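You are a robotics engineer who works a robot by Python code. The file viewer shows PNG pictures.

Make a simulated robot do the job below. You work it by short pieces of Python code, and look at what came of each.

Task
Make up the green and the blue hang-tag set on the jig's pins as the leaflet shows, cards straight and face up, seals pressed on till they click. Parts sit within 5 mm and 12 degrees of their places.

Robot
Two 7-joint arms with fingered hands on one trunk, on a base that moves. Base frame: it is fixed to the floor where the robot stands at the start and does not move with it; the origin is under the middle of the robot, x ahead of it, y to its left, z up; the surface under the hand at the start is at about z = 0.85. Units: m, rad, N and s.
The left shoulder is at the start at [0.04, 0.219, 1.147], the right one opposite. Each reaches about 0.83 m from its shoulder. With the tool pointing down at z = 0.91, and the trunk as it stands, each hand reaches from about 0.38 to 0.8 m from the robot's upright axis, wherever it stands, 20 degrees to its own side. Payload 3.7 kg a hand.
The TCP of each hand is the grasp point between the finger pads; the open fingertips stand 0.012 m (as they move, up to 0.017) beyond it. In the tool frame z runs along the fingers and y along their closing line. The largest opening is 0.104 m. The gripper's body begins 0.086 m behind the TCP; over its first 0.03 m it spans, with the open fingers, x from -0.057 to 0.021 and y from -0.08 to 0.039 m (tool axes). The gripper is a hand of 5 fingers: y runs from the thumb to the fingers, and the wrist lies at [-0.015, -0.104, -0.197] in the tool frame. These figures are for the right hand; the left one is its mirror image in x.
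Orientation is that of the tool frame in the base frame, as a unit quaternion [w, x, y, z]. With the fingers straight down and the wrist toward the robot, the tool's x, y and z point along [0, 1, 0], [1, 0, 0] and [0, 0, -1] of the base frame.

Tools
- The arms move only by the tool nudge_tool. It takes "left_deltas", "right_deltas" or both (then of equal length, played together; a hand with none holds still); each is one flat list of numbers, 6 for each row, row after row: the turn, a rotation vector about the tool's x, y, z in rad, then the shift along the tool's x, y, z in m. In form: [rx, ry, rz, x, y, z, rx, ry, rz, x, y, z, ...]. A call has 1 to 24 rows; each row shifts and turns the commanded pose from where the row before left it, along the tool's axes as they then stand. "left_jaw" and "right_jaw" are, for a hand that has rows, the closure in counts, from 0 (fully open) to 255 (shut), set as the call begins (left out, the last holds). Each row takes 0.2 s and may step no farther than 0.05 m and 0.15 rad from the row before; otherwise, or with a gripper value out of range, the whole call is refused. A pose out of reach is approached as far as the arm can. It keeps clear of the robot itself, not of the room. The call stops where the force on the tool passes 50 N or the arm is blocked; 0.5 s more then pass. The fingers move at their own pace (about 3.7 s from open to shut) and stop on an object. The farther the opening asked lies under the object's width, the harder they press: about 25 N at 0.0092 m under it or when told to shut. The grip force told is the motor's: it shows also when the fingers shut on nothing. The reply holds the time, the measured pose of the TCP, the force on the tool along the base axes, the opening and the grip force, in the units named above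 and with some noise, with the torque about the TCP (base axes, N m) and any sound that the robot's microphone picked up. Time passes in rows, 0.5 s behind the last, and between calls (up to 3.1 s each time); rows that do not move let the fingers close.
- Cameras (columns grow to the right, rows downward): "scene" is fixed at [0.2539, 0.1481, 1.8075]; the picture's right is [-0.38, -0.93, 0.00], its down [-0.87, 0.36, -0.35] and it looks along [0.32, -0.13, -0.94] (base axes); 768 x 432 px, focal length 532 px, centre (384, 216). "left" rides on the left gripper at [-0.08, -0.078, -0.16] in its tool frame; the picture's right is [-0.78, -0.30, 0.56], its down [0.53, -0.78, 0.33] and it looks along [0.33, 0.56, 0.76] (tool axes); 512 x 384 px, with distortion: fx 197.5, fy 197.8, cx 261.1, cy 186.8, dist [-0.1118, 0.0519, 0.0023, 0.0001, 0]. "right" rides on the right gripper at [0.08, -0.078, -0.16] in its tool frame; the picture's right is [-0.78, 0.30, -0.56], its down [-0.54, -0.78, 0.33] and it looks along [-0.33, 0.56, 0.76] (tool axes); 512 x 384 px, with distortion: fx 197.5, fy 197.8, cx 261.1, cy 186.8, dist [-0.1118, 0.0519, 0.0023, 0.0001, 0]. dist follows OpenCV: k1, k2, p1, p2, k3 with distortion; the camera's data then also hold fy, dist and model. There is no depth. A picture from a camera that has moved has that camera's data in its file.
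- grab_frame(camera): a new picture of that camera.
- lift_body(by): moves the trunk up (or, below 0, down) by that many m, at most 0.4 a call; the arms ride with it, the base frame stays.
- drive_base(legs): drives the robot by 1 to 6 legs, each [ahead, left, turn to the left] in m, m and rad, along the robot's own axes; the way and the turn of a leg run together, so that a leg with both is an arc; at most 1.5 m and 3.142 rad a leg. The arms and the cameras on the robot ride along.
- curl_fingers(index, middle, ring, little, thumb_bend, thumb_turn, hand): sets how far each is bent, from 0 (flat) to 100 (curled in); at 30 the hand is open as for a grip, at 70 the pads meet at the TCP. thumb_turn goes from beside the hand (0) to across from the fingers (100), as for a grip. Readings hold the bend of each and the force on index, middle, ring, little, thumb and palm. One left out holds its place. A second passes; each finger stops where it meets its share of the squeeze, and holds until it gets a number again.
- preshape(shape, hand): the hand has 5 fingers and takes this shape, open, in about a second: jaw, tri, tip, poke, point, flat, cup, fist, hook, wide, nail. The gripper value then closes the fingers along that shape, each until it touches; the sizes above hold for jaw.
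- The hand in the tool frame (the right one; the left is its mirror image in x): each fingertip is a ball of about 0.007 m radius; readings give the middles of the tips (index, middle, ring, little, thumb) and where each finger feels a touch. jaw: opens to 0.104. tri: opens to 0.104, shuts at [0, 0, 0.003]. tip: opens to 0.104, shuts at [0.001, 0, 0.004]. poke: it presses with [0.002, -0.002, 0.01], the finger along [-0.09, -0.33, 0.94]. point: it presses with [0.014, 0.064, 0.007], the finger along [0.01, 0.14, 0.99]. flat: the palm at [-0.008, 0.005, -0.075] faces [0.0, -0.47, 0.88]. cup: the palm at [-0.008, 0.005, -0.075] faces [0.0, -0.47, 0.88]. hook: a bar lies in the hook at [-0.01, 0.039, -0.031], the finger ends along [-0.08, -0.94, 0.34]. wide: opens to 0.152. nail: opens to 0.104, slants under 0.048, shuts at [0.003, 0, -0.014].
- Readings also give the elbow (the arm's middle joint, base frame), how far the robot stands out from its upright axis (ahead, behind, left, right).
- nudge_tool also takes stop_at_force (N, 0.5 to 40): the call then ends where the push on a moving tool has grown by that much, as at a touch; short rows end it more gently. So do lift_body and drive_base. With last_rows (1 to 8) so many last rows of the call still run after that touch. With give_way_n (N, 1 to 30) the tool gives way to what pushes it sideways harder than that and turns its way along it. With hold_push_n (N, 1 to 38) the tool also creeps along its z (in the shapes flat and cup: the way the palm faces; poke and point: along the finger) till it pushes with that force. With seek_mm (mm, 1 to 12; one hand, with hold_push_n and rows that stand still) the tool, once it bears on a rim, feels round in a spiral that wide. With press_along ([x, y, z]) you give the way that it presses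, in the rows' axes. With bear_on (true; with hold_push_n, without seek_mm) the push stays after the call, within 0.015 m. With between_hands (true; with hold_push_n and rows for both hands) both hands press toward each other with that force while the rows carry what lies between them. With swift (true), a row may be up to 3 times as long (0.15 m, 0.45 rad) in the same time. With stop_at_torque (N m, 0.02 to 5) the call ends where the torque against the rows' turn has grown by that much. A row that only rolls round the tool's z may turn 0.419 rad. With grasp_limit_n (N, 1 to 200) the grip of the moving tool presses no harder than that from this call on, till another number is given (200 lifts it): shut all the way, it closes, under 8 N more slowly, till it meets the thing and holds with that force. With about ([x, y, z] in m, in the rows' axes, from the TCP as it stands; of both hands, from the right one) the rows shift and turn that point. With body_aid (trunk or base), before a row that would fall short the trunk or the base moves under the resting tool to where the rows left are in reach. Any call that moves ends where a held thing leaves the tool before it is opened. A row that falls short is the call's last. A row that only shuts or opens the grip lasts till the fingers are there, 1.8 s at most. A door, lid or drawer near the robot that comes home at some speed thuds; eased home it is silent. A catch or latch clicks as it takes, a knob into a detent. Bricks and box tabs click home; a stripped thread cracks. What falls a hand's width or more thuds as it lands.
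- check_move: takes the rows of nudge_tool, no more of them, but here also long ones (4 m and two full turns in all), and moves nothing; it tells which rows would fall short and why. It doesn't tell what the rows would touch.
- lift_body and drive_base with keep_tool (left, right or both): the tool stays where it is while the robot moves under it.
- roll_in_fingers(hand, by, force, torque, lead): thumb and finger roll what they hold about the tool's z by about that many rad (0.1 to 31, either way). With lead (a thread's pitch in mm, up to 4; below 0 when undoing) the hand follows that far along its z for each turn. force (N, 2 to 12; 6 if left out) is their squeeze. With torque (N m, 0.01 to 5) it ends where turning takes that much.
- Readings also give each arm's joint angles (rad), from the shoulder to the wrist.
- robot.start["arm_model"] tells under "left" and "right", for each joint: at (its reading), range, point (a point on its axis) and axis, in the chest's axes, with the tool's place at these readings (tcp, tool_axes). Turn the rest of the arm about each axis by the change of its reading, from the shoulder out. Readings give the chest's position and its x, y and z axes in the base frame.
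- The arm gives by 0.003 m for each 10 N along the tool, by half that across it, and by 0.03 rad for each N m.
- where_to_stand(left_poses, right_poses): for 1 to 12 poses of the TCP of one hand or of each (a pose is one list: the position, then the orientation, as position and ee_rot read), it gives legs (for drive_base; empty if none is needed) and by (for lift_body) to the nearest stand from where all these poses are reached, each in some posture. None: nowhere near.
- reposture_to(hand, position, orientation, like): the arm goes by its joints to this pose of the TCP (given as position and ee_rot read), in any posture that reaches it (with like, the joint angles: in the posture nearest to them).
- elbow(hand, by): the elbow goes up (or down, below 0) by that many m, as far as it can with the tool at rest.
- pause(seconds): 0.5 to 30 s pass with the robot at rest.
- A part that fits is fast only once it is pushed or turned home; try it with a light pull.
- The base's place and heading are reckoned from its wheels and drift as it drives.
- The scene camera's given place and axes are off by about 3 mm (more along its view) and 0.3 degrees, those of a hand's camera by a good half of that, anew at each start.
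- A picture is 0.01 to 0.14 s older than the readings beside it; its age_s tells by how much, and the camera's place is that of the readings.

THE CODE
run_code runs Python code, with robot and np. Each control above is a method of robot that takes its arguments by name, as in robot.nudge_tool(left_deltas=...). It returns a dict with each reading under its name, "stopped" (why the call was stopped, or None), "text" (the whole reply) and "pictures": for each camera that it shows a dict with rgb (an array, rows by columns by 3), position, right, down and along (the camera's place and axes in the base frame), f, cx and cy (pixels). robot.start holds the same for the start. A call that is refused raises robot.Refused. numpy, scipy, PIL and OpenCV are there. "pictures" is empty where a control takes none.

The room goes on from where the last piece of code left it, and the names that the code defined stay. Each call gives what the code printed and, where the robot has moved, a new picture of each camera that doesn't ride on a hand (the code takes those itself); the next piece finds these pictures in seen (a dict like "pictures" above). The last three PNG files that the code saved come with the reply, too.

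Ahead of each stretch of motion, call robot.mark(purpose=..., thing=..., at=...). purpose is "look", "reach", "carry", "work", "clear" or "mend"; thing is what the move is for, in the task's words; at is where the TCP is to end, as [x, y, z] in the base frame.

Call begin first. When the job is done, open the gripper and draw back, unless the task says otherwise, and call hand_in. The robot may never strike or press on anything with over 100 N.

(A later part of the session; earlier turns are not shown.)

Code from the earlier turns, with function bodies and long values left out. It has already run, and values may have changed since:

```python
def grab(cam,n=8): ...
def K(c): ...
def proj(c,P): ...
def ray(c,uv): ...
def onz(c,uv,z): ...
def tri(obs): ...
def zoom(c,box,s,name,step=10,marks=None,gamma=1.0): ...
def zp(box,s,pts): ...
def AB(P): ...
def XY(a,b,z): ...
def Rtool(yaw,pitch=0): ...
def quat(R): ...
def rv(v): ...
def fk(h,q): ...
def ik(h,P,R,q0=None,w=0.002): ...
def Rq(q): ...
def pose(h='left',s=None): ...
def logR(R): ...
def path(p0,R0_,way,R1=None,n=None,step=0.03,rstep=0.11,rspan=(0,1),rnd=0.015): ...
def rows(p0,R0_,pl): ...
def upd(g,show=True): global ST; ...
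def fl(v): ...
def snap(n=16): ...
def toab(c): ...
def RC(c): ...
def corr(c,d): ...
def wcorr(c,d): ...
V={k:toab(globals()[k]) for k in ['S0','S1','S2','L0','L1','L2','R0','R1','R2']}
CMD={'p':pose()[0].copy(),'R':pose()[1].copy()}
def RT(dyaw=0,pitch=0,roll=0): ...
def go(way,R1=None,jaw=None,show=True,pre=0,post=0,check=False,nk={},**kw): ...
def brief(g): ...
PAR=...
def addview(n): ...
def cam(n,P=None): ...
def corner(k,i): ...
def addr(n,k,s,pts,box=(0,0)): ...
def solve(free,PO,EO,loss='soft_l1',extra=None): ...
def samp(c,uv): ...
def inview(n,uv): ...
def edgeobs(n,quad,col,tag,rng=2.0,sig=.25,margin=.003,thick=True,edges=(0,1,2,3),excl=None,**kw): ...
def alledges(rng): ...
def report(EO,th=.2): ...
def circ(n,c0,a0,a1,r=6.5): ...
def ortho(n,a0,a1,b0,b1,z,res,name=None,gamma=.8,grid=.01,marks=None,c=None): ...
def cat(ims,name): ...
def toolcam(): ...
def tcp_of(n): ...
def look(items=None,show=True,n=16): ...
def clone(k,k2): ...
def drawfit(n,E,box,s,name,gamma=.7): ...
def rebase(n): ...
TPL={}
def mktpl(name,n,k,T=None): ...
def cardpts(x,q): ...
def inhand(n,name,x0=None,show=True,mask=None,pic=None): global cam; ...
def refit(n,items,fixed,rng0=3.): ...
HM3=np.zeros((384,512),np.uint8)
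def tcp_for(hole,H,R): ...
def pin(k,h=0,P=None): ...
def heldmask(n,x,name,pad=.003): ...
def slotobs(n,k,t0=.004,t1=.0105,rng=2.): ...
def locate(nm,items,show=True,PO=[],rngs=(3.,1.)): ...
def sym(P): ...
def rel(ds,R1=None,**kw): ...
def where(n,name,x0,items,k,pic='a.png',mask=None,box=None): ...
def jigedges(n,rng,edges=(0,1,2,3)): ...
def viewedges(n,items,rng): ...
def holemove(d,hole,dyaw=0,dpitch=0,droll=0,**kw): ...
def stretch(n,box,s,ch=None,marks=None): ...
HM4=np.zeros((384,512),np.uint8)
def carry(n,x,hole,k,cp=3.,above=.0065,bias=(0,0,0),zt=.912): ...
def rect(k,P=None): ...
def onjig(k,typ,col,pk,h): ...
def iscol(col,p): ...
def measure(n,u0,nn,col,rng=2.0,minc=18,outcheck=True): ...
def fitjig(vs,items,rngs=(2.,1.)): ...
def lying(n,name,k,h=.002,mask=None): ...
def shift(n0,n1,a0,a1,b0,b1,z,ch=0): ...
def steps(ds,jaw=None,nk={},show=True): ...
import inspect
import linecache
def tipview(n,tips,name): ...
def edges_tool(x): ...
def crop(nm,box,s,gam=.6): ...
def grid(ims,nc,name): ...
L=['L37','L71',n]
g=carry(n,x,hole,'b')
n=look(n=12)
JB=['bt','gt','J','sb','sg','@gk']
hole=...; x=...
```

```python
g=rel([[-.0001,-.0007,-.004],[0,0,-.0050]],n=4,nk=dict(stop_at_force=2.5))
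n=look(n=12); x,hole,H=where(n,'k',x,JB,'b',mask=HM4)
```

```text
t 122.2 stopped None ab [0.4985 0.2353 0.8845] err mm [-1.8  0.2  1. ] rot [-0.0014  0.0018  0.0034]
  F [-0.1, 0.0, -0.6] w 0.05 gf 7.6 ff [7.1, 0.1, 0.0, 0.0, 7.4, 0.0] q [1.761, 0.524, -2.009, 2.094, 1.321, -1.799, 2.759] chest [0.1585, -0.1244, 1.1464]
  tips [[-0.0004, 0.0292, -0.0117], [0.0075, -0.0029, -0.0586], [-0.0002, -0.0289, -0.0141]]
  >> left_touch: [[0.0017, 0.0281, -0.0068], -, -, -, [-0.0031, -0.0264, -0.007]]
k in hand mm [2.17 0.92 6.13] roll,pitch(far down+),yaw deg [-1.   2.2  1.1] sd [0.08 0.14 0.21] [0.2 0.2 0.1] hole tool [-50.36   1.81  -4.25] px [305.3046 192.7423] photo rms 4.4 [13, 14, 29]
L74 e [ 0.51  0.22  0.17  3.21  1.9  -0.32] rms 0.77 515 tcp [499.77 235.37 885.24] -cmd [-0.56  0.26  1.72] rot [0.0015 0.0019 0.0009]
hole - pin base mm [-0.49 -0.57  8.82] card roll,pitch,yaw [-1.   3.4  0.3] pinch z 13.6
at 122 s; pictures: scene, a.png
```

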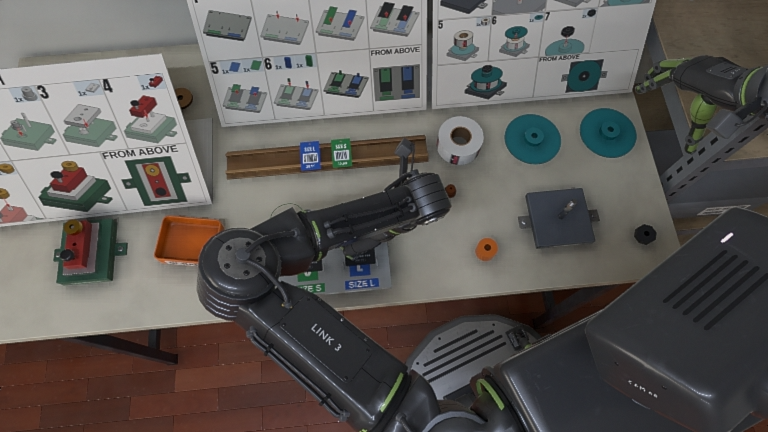

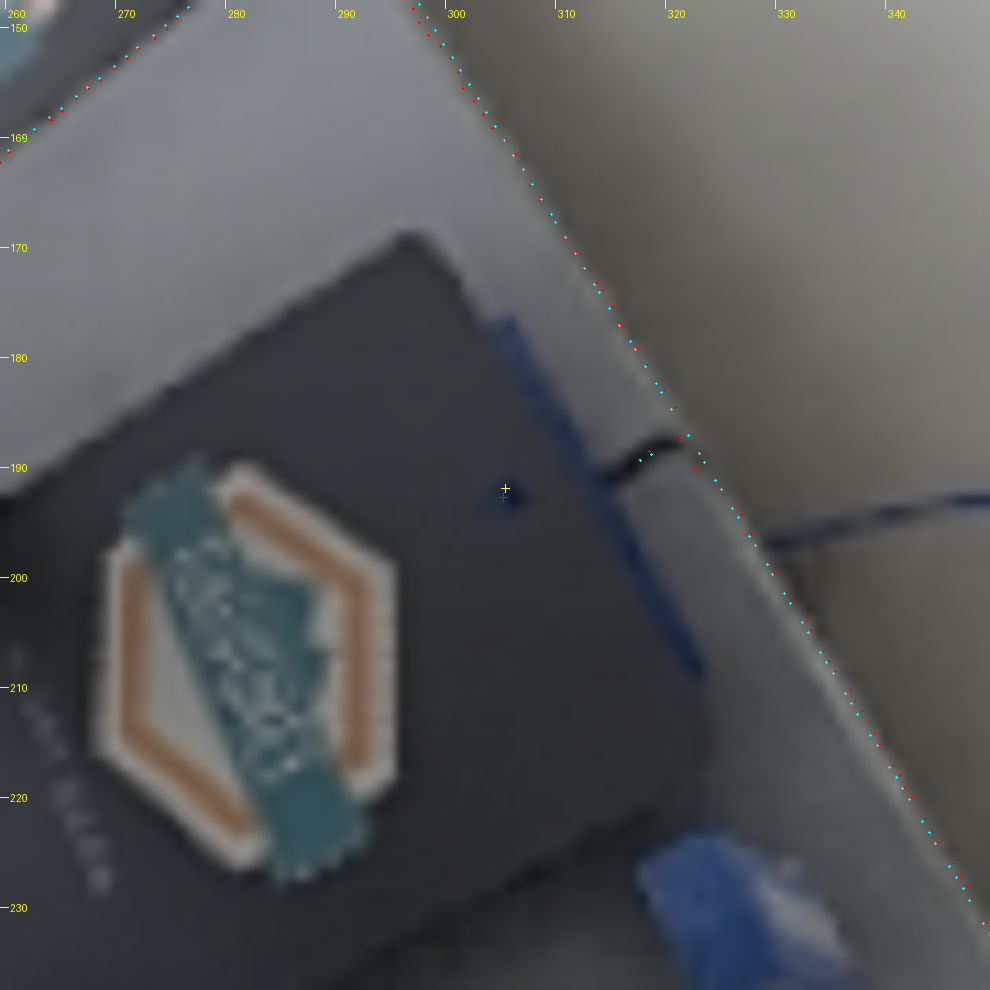

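```python
g=rel([[.0003,.0004,-.002],[0,0,-.0040]],n=4,nk=dict(stop_at_force=2.5))
n=look(n=12); x,hole,H=where(n,'k',x,JB,'b',mask=HM4)
```

```text
t 123.3 stopped None ab [0.4981 0.237  0.8785] err mm [-2.5  1.5  1. ] rot [-0.0014  0.0018  0.0034]
  F [-1.0, -0.3, 0.2] w 0.05 gf 8.1 ff [15.0, 0.0, 0.0, 0.0, 6.2, 0.0] q [1.749, 0.524, -2.018, 2.091, 1.307, -1.792, 2.763] chest [0.1585, -0.1244, 1.1464]
  tips [[-0.0004, 0.0292, -0.0117], [0.0075, -0.0029, -0.0586], [-0.0002, -0.0289, -0.0141]]
  >> left_touch: [[0.0005, 0.0281, -0.0073], -, -, -, [-0.0041, -0.0257, -0.007]]
k in hand mm [2.2  1.06 6.16] roll,pitch(far down+),yaw deg [-0.7  0.   0.8] sd [0.08 0.14 0.2 ] [0.2 0.2 0.1] hole tool [-50.43   1.75  -6.13] px [304.5674 192.0709] photo rms 4.8 [14, 14, 28]
L75 e [-0.81 -1.25  0.79  2.31  0.75  0.85] rms 0.78 537 tcp [499.46 236.06 879.36] -cmd [-1.16  0.54  1.84] rot [0.0006 0.0018 0.0006]
hole - pin base mm [-0.69  0.07  4.84] card roll,pitch,yaw [-0.7  1.2  0. ] pinch z 7.7
at 123 s; pictures: scene, a.png
```

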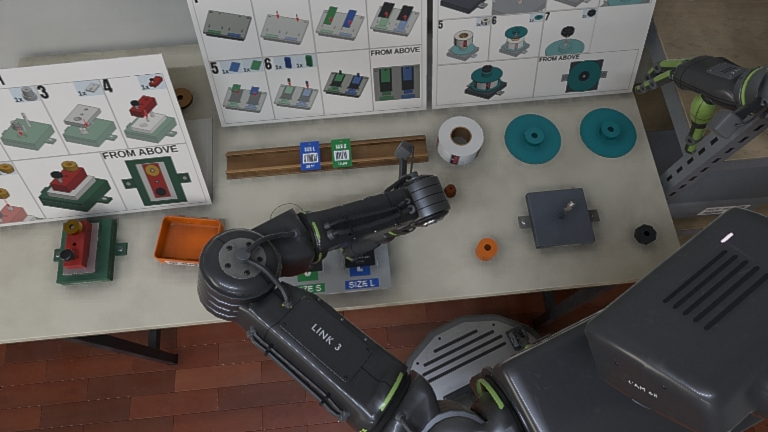

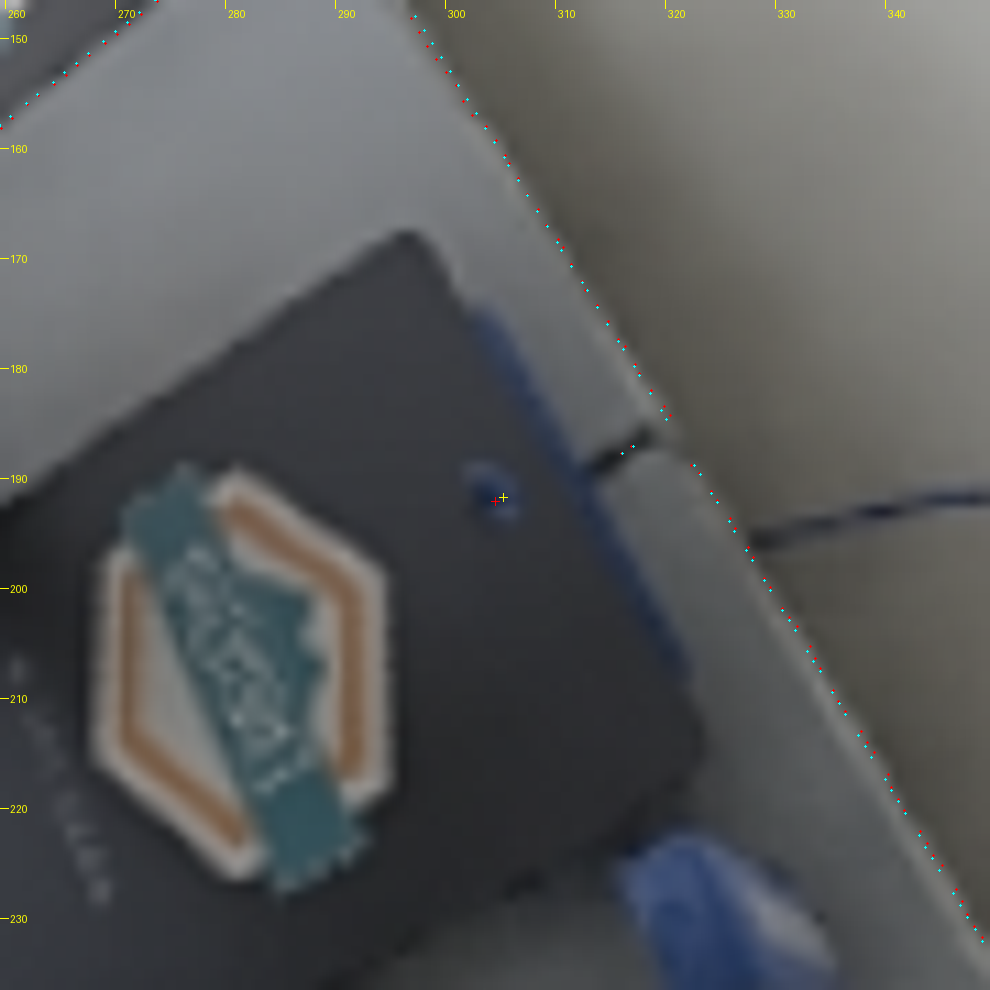

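```python
g=steps([[.0005,0,0],[.0005,0,0]])
n=look(n=12); x,hole,H=where(n,'k',x,JB,'b',mask=HM4)
```

```text
t 124.0 stopped None ab [0.5015 0.2371 0.8779] err mm [-0.1  1.6  0.4] rot [-0.0014  0.0018  0.0034]
  F [-0.8, 0.3, -1.0] w 0.0496 gf 7.9 ff [9.6, 0.0, 0.0, 0.0, 7.6, 0.0] q [1.747, 0.522, -2.018, 2.086, 1.304, -1.791, 2.759] chest [0.1584, -0.1244, 1.1463]
  tips [[-0.0004, 0.0292, -0.0117], [0.0075, -0.0029, -0.0586], [-0.0002, -0.0289, -0.0141]]
  >> left_touch: [[0.0011, 0.0272, -0.0072], -, -, -, [-0.0029, -0.0263, -0.007]]
k in hand mm [2.11 1.14 5.96] roll,pitch(far down+),yaw deg [-0.5  1.9  0.7] sd [0.06 0.11 0.17] [0.2 0.2 0.1] hole tool [-50.32   1.76  -4.39] px [305.2269 192.7655] photo rms 4.5 [33, 23, 29]
L76 e [-1.31 -0.82 -1.11 -0.89  0.81  1.28] rms 0.74 529 tcp [500.81 236.52 878.83] -cmd [-0.82  1.01  1.31] rot [0.0014 0.0012 0.0006]
hole - pin base mm [0.5  0.54 2.59] card roll,pitch,yaw [-0.6  3.  -0. ] pinch z 7.2
at 124 s; pictures: scene, a.png
```

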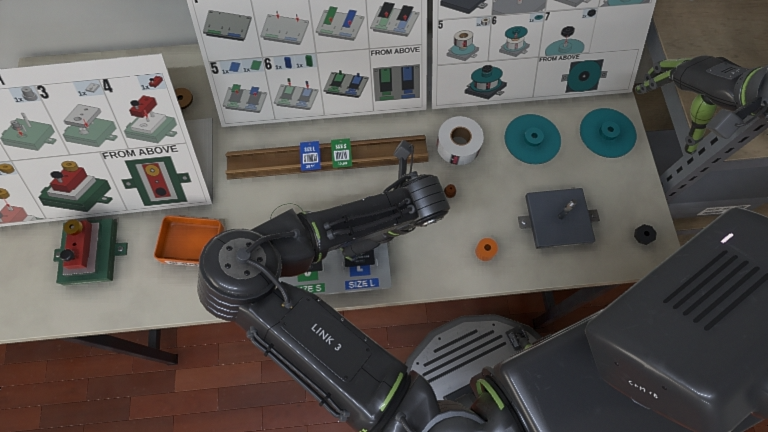

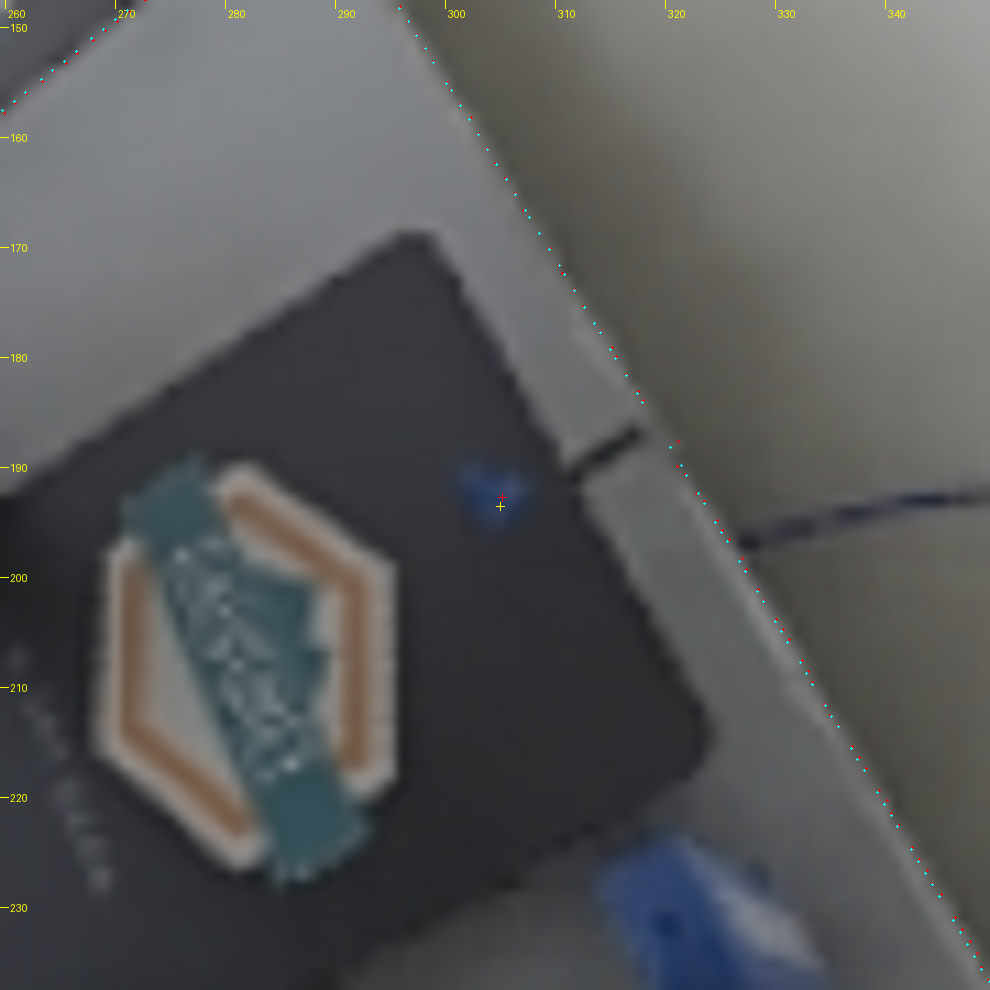

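```python
g=steps([[-.0003,-.0003,-.001]],nk=dict(stop_at_force=2.5))
n=look(n=8); x,hole,H=where(n,'k',x,JB,'b',mask=HM4,pic=None)
robot.mark(purpose='clear',thing='brand card for the blue set',at=fl(CMD['p']))
g=rel([[0,0,.0003]],n=1,jaw=121)
n=look(n=16)
xx,hh,HH=where(n,'k',[.002,.001,.003,0,-.02,.01],JB,'b',mask=HM4)
zoom(V[n],(205,110,385,300),6,'b.png',gamma=.6)
```

```text
t 124.5 stopped None ab [0.4999 0.237  0.8775] err mm [-1.4  1.8  1. ] rot [-0.0014  0.0018  0.0034]
  F [-0.2, 0.3, 0.1] w 0.0496 gf 8.2 ff [11.0, 0.0, 0.1, 0.1, 7.0, 0.0] q [1.745, 0.52, -2.018, 2.082, 1.304, -1.791, 2.761] chest [0.1585, -0.1243, 1.1464]
  tips [[-0.0004, 0.0292, -0.0117], [0.0075, -0.0029, -0.0586], [-0.0002, -0.0289, -0.0141]]
  >> left_touch: [[0.0001, 0.0274, -0.0073], -, -, -, [-0.0044, -0.0259, -0.0074]]
k in hand mm [2.11 1.19 5.88] roll,pitch(far down+),yaw deg [-0.2  1.3  0.7] sd [0.07 0.11 0.17] [0.2 0.2 0.1] hole tool [-50.33   1.8   -4.77] px [305.0455 192.5784] photo rms 4.6 [34, 25, 29]
L77 e [-0.04 -1.05  0.72  0.52  1.49 -0.  ] rms 0.74 536 tcp [501.11 236.1  877.95] -cmd [-0.21  0.89  1.43] rot [0.0009 0.0014 0.0006]
hole - pin base mm [0.83 0.17 2.08] card roll,pitch,yaw [-0.3  2.5 -0.1] pinch z 6.3
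t 125.6 stopped None ab [0.5    0.2344 0.8795] err mm [-1.3 -0.8  2.7] rot [-0.004  -0.0018  0.0033]
  F [-0.3, -0.7, 5.6] w 0.0545 gf 0.1 ff [4.3, 0.0, 0.0, 0.0, 0.9, 0.1] q [1.747, 0.52, -2.016, 2.087, 1.306, -1.796, 2.765] chest [0.158, -0.1249, 1.1464]
  tips [[0.0003, 0.0338, -0.0094], [0.0078, -0.0035, -0.0488], [0.0001, -0.0351, -0.0091]]
  >> left_touch: [[-0.0033, 0.0335, -0.0003], -, -, -, [0.0037, -0.0319, -0.001]]
k in hand mm [1.85 0.77 1.37] roll,pitch(far down+),yaw deg [-0.2 -0.8  1.6] sd [0.07 0.11 0.18] [0.2 0.2 0.1] hole tool [-50.06   2.13  -2.01] px [305.8278 193.4162] photo rms 4.6 [34, 33, 30]
L78 e [-0.56 -0.81  0.64  0.72  0.32  0.32] rms 0.74 529 tcp [500.6  235.14 880.16] -cmd [-0.73 -0.08  3.34] rot [-0.0025 -0.0003  0.0006]
hole - pin base mm [-0.   -0.47  1.63] card roll,pitch,yaw [-0.1  0.3  0.8] pinch z 8.5
at 126 s; pictures: scene, a.png, b.png
```

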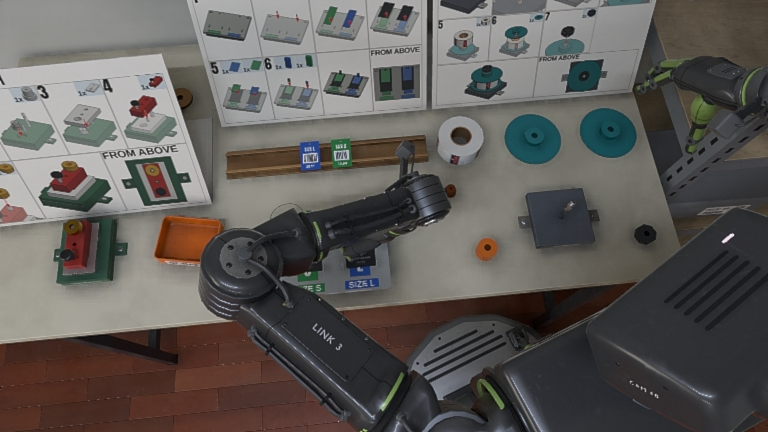

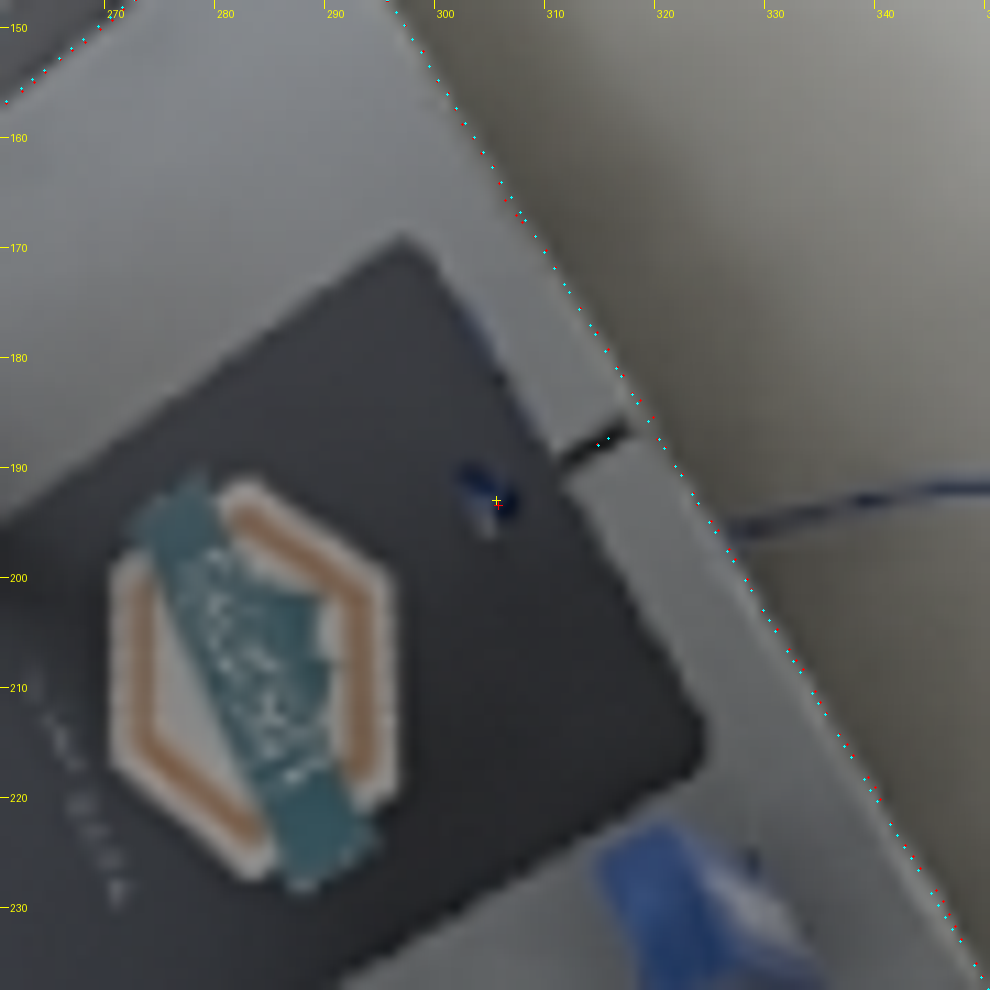

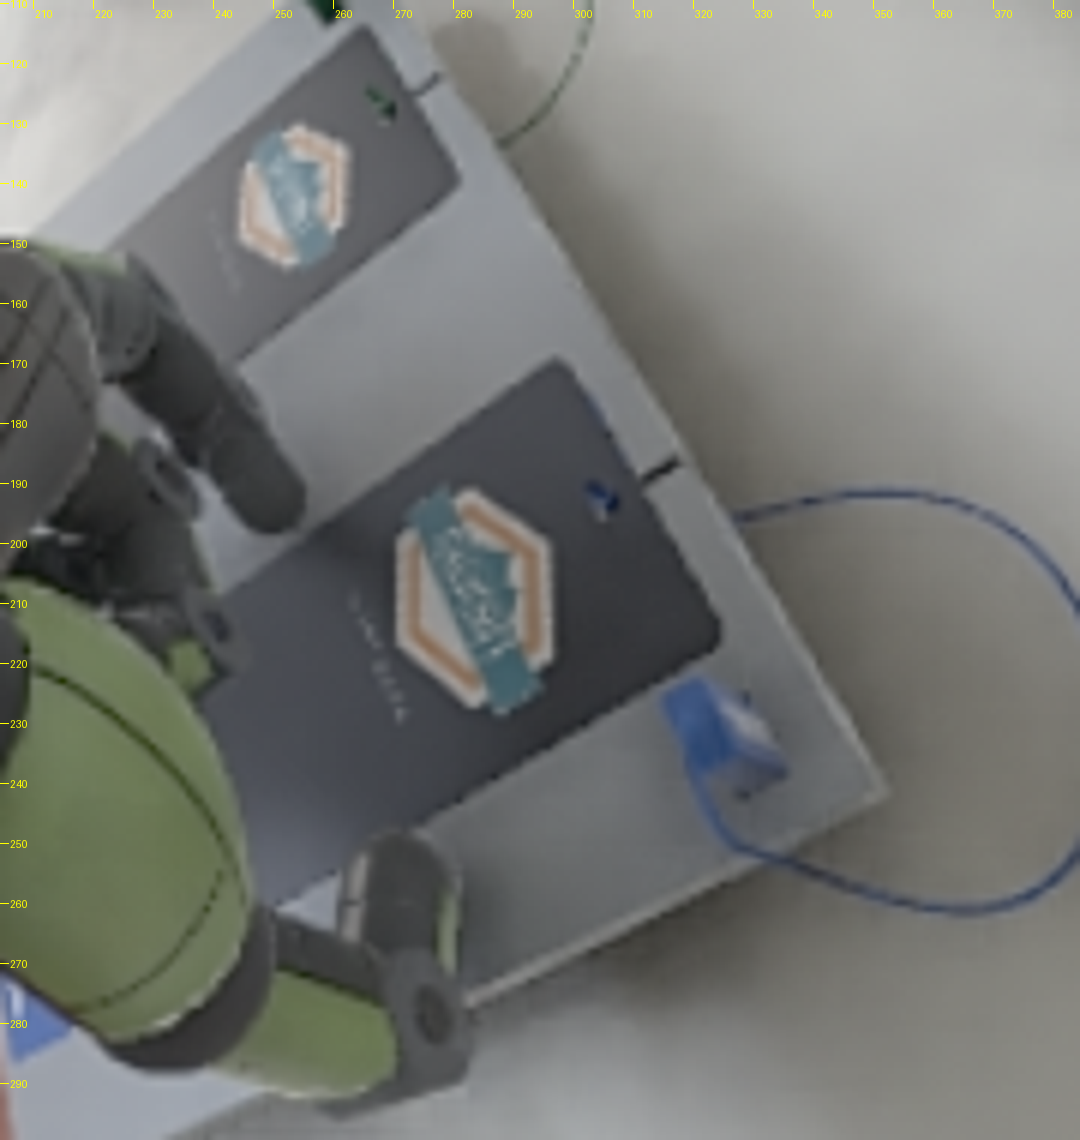

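```python
onjig('@bk','k','K','b',.0015); PAR['@bk'][2]=.012
E=fitjig({n:['@bk']+JB},['@bk','@gk'])
nlast=n
g=rel([[0,0,.012]],n=3)
k='gt'; ga=(.684,PAR[k][1],.855); Rg=RT(PAR[k][2])
robot.mark(purpose='reach',thing='green ticket',at=fl(XY(*ga)))
p=AB(CMD['p'])[0]
way=[(p[0],p[1],.912),(.655,ga[1]-.003,.905),(ga[0],ga[1],.871)]
print(go(way+[ga],Rg,check=True,rnd=.03,step=.028))
g=go(way,Rg,rnd=.03,step=.028,jaw=155,nk=dict(grasp_limit_n=200))
n=look(); refit(n,['gt','bt'],[]) if False else locate(n,['gt','bt','J'])
zoom(V[n],(0,0,512,384),2.5,'a.png',step=50)
S=toab(grab('scene',8)); V['S10']=S; zoom(S,(262,190,402,305),8,'b.png')
drawfit(n,V[n]['EO'],(205,110,355,290),6,'c.png')
```

```text
@bk off mm [0. 0.] yaw 0.0 h 2.0 pitch 0.0 sd [  2.   2. 100.   4.  50.] []
@gk off mm [-0.1  -2.04] yaw 0.68 h 2.64 pitch 0.24 sd [0.14 0.57 6.54 0.55 6.87] [('L78', 0, 19), ('L78', 1, 23), ('L78', 3, 34)]
t 126.7 stopped None ab [0.5001 0.2358 0.8892] err mm [-1.2  0.6  0.4] rot [-0.0014  0.0018  0.0034]
  F [-0.3, 0.0, -0.4] w 0.0542 gf 0.0 ff [0.0, 0.0, 0.1, 0.0, 0.0, 0.1] q [1.766, 0.527, -1.998, 2.093, 1.328, -1.808, 2.751] chest [0.1585, -0.1243, 1.1463]
  tips [[0.0001, 0.0347, -0.0094], [0.0078, -0.0035, -0.0488], [0.0001, -0.0351, -0.0091]]
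every row is in reach
left fingertips at the last pose, as now bent (base frame): [[0.738, 0.079, 0.865], [0.719, 0.044, 0.904], [0.702, 0.046, 0.912], [0.691, 0.048, 0.918], [0.717, 0.012, 0.865]]
t 129.1 stopped None ab [0.6824 0.2548 0.8704] err mm [-1.6 -1.2 -0.6] rot [0.0045 0.0034 0.004 ]
  F [0.6, 0.0, -0.1] w 0.0415 gf 0.0 ff [0.0, 0.0, 0.1, 0.1, 0.0, 0.0] q [1.665, 0.202, -2.005, 1.234, 1.3, -1.618, 2.271] chest [0.1602, -0.125, 1.1463]
  tips [[-0.0011, 0.028, -0.0129], [0.0078, -0.0035, -0.0488], [-0.0012, -0.0281, -0.0156]]
L79 e [-0.69 -0.08  0.54  1.24  1.06  3.63] rms 0.63 121 tcp [683.26 255.28 871.27] -cmd [-0.74 -0.65  0.27] rot [ 0.0011  0.003  -0.0015]
at 129 s; pictures: scene, a.png, b.png, c.png
```

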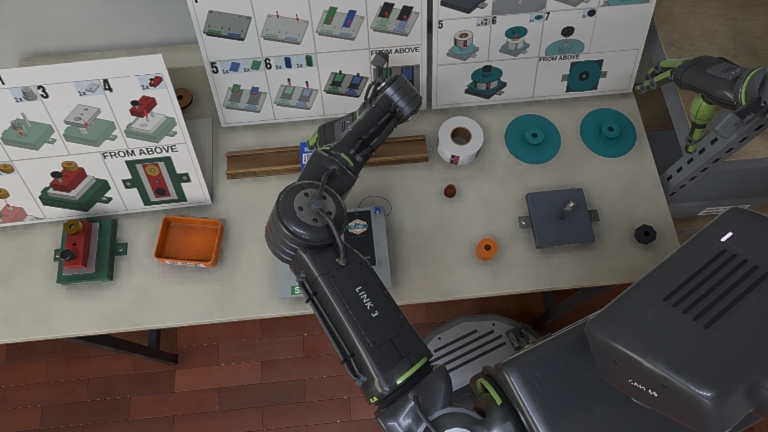

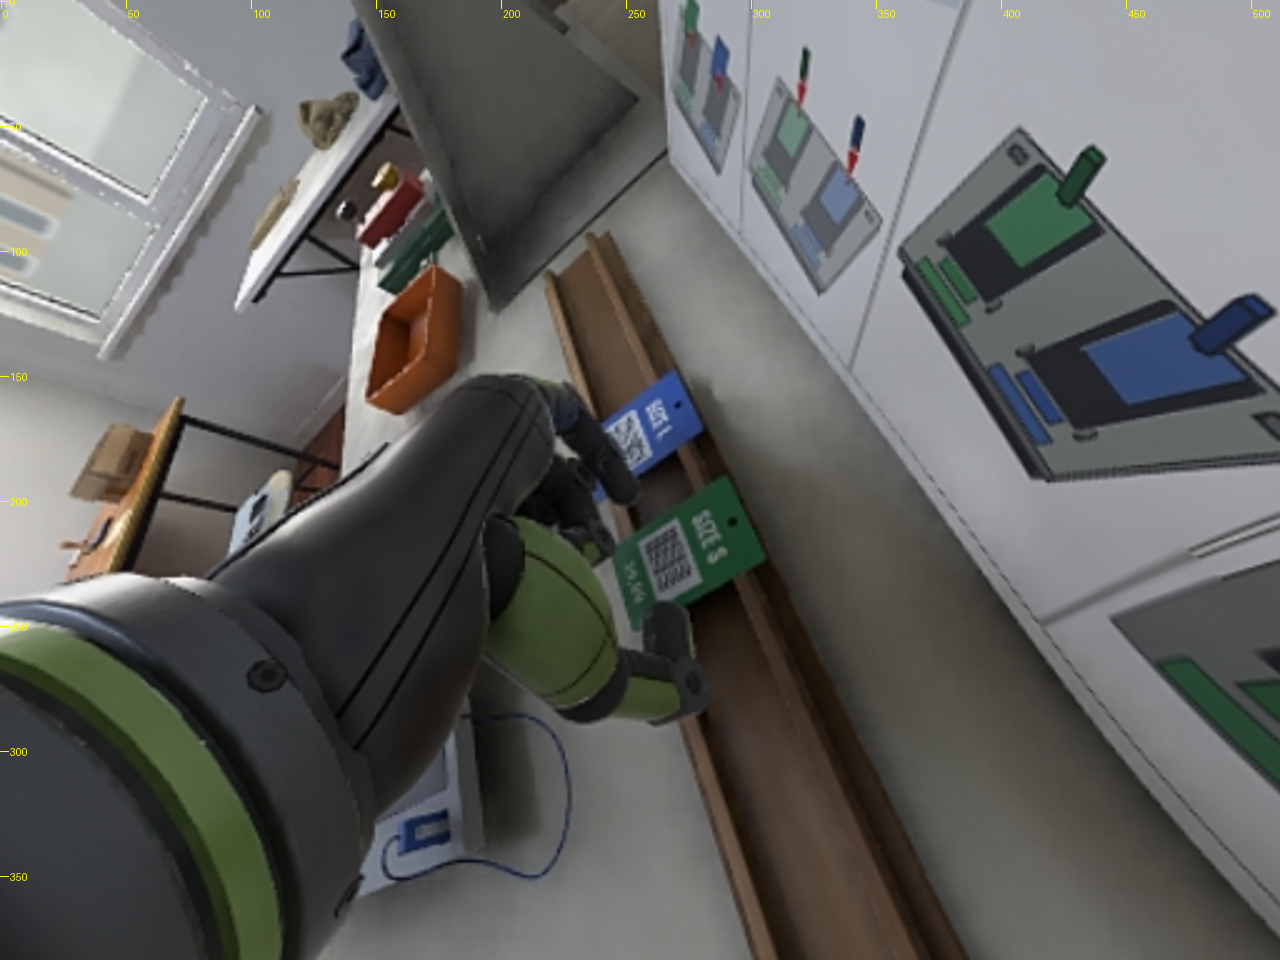

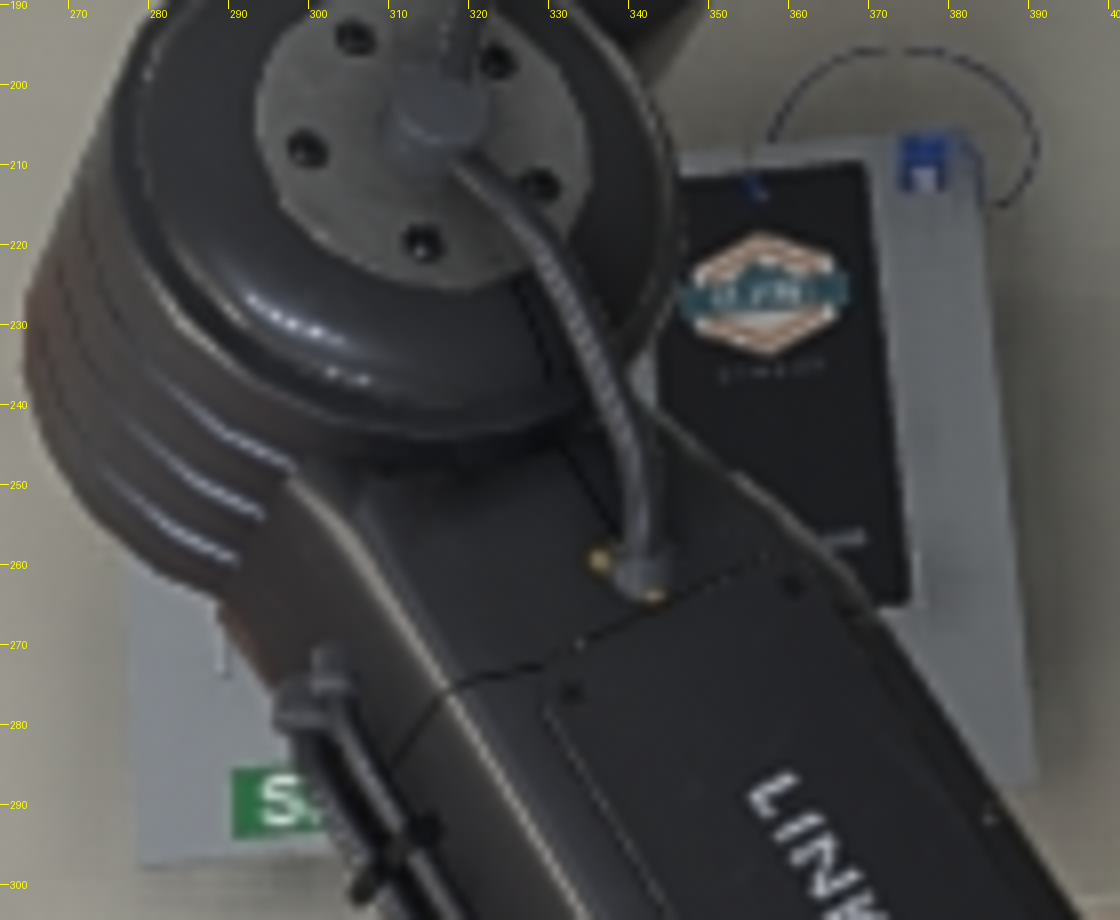

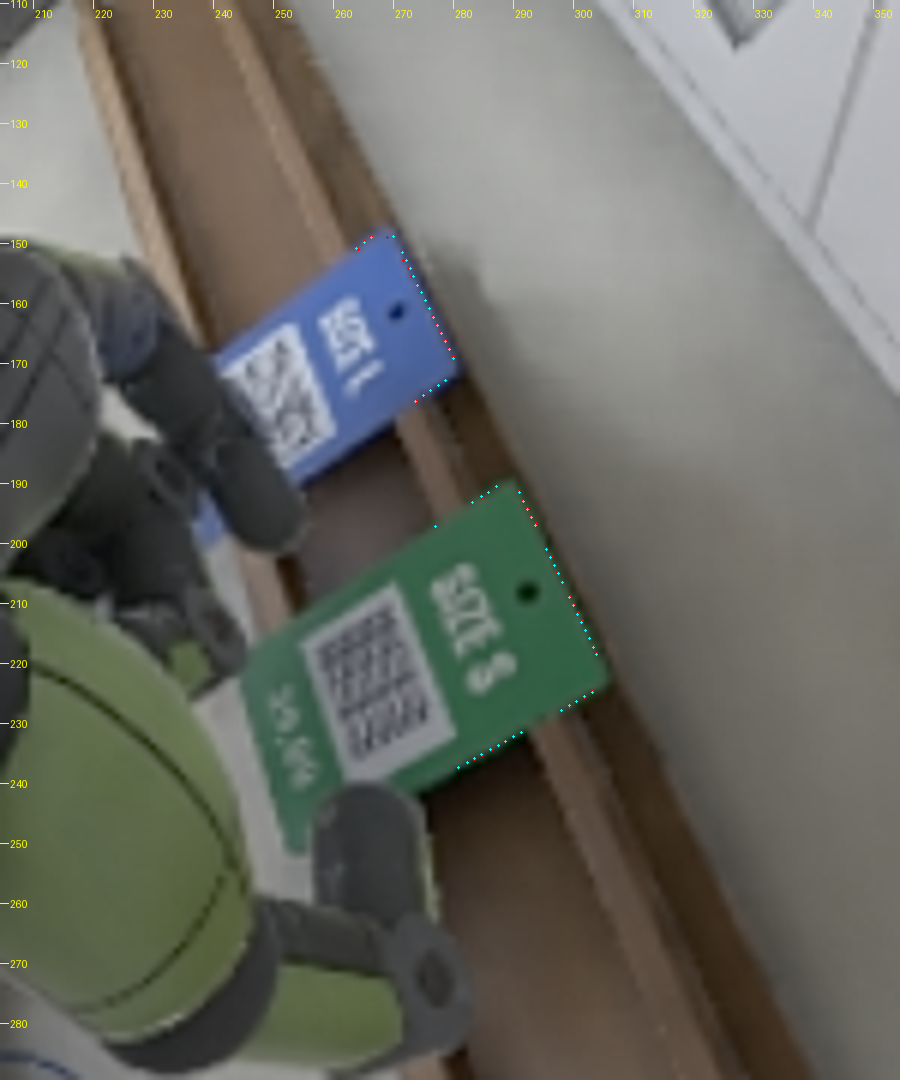

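```python
onjig('@gk','k','K','g',.0015); onjig('@bk','k','K','b',.0015)
V['L78'].pop('HM',None)
E=fitjig({'L78':['@bk']+JB,'L43':['@gk','bt','gt','J','sb','sg'],'L76':JB},['@bk','@gk'])
V[n]['HM']=HM3; locate(n,['gt','bt','J'])
def mktk(name,n,k):
    mktpl(name,n,k); T=TPL[name]; q=T['q']
    A=np.unique(q[:,0]); prof=[T['y'][(q[:,0]==a)&(abs(q[:,1])<.012)].mean() for a in A]; print(np.round(A*1e3,1)[::2],np.round(prof)[::2])
mktk('gt',n,'gt')
ortho(n,.65,.73,.23,.28,PAR['zc'][0],.0001,'a.png')
p,R=tcp_of(n); d=np.array([.684,PAR['gt'][1],.8556])-p; print(d)
g=rel([[d[0],d[1],-.006],[0,0,d[2]+.006]],n=4,nk=dict(stop_at_force=3))
n=look(['bt','gt'])
xx,hh=inhand(n,'gt',x0=[.005,0,.009,0,0,0],mask=HM3,pic='b.png')
```

```text
@bk off mm [ 0.06 -0.68] yaw 0.53 h 1.91 pitch -0.19 sd [ 0.09  0.16  3.75  0.34 13.06] [('L78', 0, 33), ('L78', 1, 30), ('L78', 3, 20)]
@gk off mm [-0.17 -0.78] yaw 0.46 h 1.55 pitch 0.18 sd [0.06 0.11 2.78 0.16 3.79] [('L78', 0, 19), ('L78', 1, 24), ('L78', 3, 34), ('L43', 0, 33), ('L43', 1, 28), ('L43', 3, 17), ('L76', 0, 19), ('L76', 1, 23), ('L76', 3, 34)]
L79 e [-0.67 -0.1   0.52  1.17  1.14  3.68] rms 0.61 147 tcp [683.29 255.3  871.29] -cmd [-0.71 -0.63  0.29] rot [ 0.001   0.003  -0.0015]
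[-27.7 -26.3 -24.9 -23.5 -22.1 -20.7 -19.3 -17.9 -16.5 -15.1 -13.7 -12.3 -10.9  -9.5  -8.1  -6.7  -5.3  -3.9  -2.5  -1.1   0.3   1.7   3.1   4.5   5.9   7.3
   8.7  10.1  11.5  12.9  14.3  15.7  17.1  18.5  19.9  21.3  22.7  24.1  25.5  26.9  28.3] [ 54.  63.  72.  73.  71.  59.  51.  48.  65.  97.  85.  66.  67.  65.  67.  69.  70.  69.  74.  69.  71.  74. 107.  99.  55.  49.  50.  66.  91.  80.  79.
  78.  87.  66.  49.  51.  51.  51.  51.  51.  51.]
[ 0.0007  0.0006 -0.0157]
t 130.3 stopped None ab [0.6828 0.2564 0.8555] err mm [-1.9 -0.1  0.2] rot [0.0045 0.0034 0.004 ]
  F [0.6, -0.5, -0.7] w 0.0415 gf 0.1 ff [0.1, 0.0, 0.0, 0.1, 0.0, 0.0] q [1.635, 0.197, -2.012, 1.216, 1.281, -1.599, 2.278] chest [0.1602, -0.1249, 1.1463]
  tips [[-0.0011, 0.028, -0.0129], [0.0078, -0.0035, -0.0488], [-0.0012, -0.0281, -0.0156]]
L80 e [ 0.16  0.11 -0.3   0.35  0.35  1.12] rms 0.5 42 tcp [683.12 256.38 855.42] -cmd [-1.59 -0.19  0.11] rot [0.0038 0.0024 0.0003]
gt in hand mm [ 6.06 -0.58 10.19] roll,pitch(far down+),yaw deg [-0.7 -1.2 -0.3] sd [0.19 0.22 0.41] [0.4 0.3 0.2] hole tool [-31.18  -0.73 -10.71] px [284.9788 204.4217] photo rms 5.6 [17, 9, 8]
at 130 s; pictures: scene, a.png, b.png
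```

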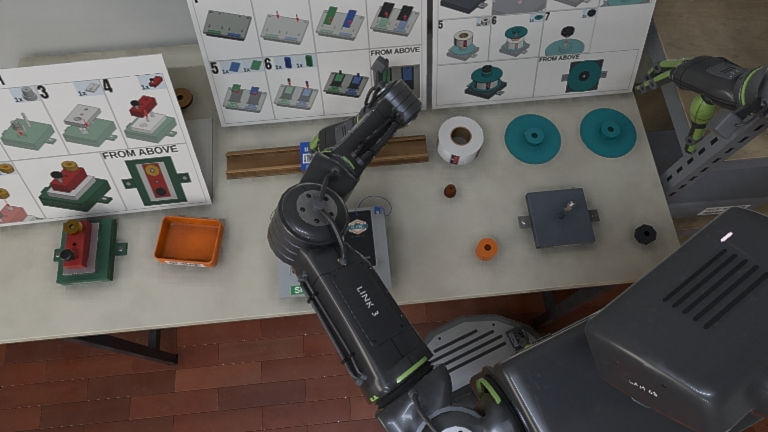

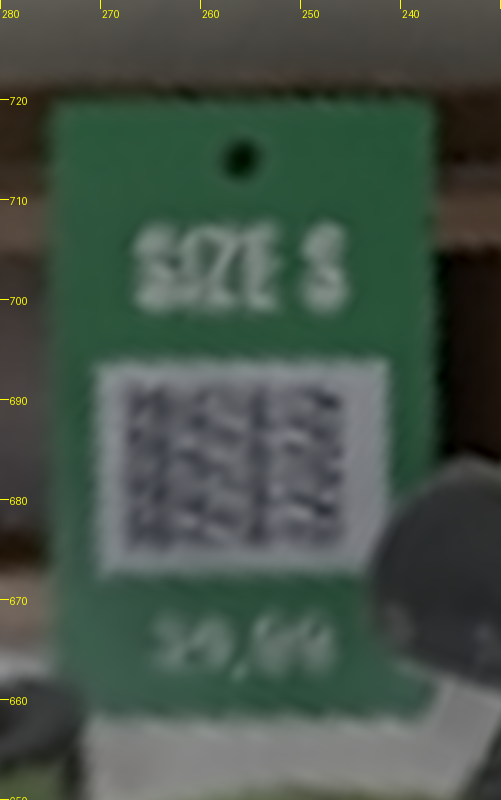

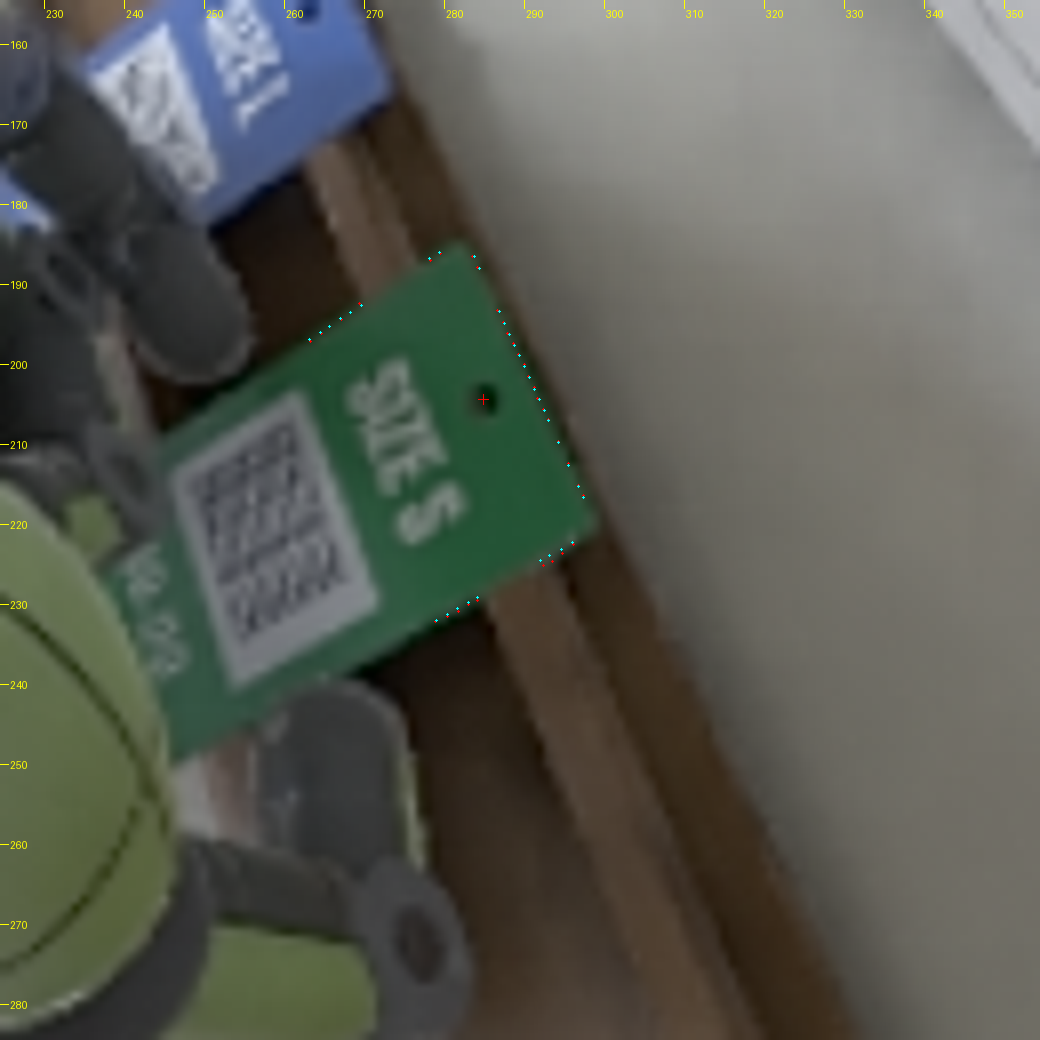

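```python
g=rel([[0,0,0]],n=1,post=4,jaw=205,nk=dict(grasp_limit_n=3))
n=look(None,n=8)
x,hole=inhand(n,'gt',x0=[.006,0,.009,0,0,0],mask=HM3,pic='b.png')
```

```text
t 131.8 stopped None ab [0.6836 0.2552 0.8546] err mm [-1.2 -1.4 -0.7] rot [0.0045 0.0034 0.004 ]
  F [-0.7, -1.2, 2.0] w 0.0313 gf 3.4 ff [3.8, 0.1, 0.0, 0.0, 3.9, 0.0] q [1.635, 0.197, -2.012, 1.216, 1.281, -1.599, 2.278] chest [0.16, -0.125, 1.1463]
  tips [[-0.002, 0.0219, -0.014], [0.008, -0.0036, -0.0531], [-0.0015, -0.024, -0.0147]]
  >> left_mean force: [0.07, -0.12, 0.82]
  >> left_touch: [[0.0006, 0.0175, -0.0089], -, -, -, [-0.0022, -0.0204, -0.0088]]
  >> right_mean force: [0.01, -0.09, -0.08]
gt in hand mm [ 5.75 -1.21  9.19] roll,pitch(far down+),yaw deg [-0.5 -0.2 -0.7] sd [0.19 0.22 0.41] [0.4 0.3 0.2] hole tool [-30.88  -1.51  -9.26] px [285.7899 205.7738] photo rms 5.2 [15, 8, 10]
at 132 s; pictures: scene, b.png
```

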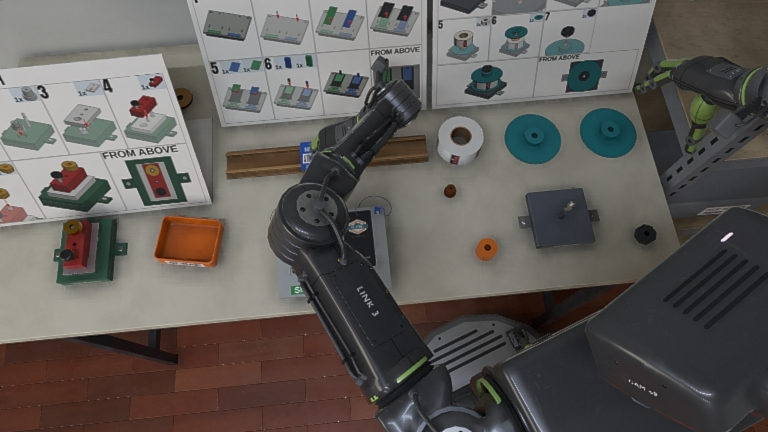

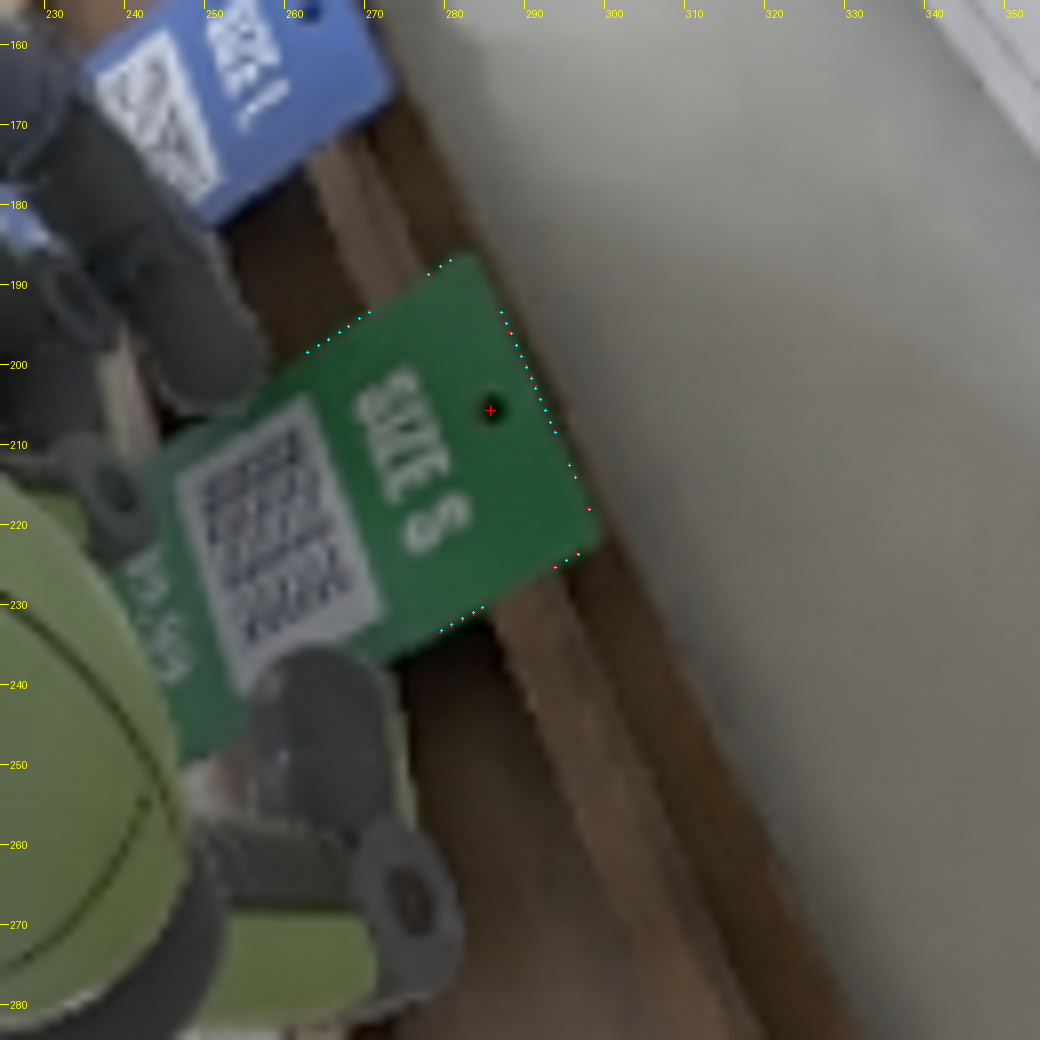

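```python
robot.mark(purpose='carry',thing='green ticket',at=fl(XY(pin('g')[0]-.031,pin('g')[1],.877)))
g=steps([[0,0,z*1e-3] for z in (.5,.8,1.2,2.5,4,3,2)])
n=look(None,n=8)
x,hole=inhand(n,'gt',x0=x,mask=HM3,pic='b.png')
```

```text
t 133.5 stopped None ab [0.6826 0.2564 0.8702] err mm [-2.1 -0.2  0.9] rot [0.0026 0.0037 0.002 ]
  F [-1.1, 0.6, -0.8] w 0.0311 gf 2.7 ff [4.4, 0.0, 0.0, 0.0, 3.7, 0.0] q [1.658, 0.206, -1.998, 1.234, 1.29, -1.621, 2.272] chest [0.1602, -0.1249, 1.1463]
  tips [[-0.002, 0.0219, -0.014], [0.008, -0.0036, -0.0531], [-0.0015, -0.024, -0.0147]]
  >> left_touch: [[-0.0005, 0.0184, -0.0097], -, -, -, [-0.0042, -0.0204, -0.0082]]
gt in hand mm [ 6.   -1.6   9.65] roll,pitch(far down+),yaw deg [-0.2 -0.1 -0.7] sd [0.18 0.21 0.38] [0.4 0.3 0.2] hole tool [-31.13  -1.9   -9.71] px [285.9547 205.8699] photo rms 5.8 [23, 13, 7]
at 134 s; pictures: scene, b.png
```

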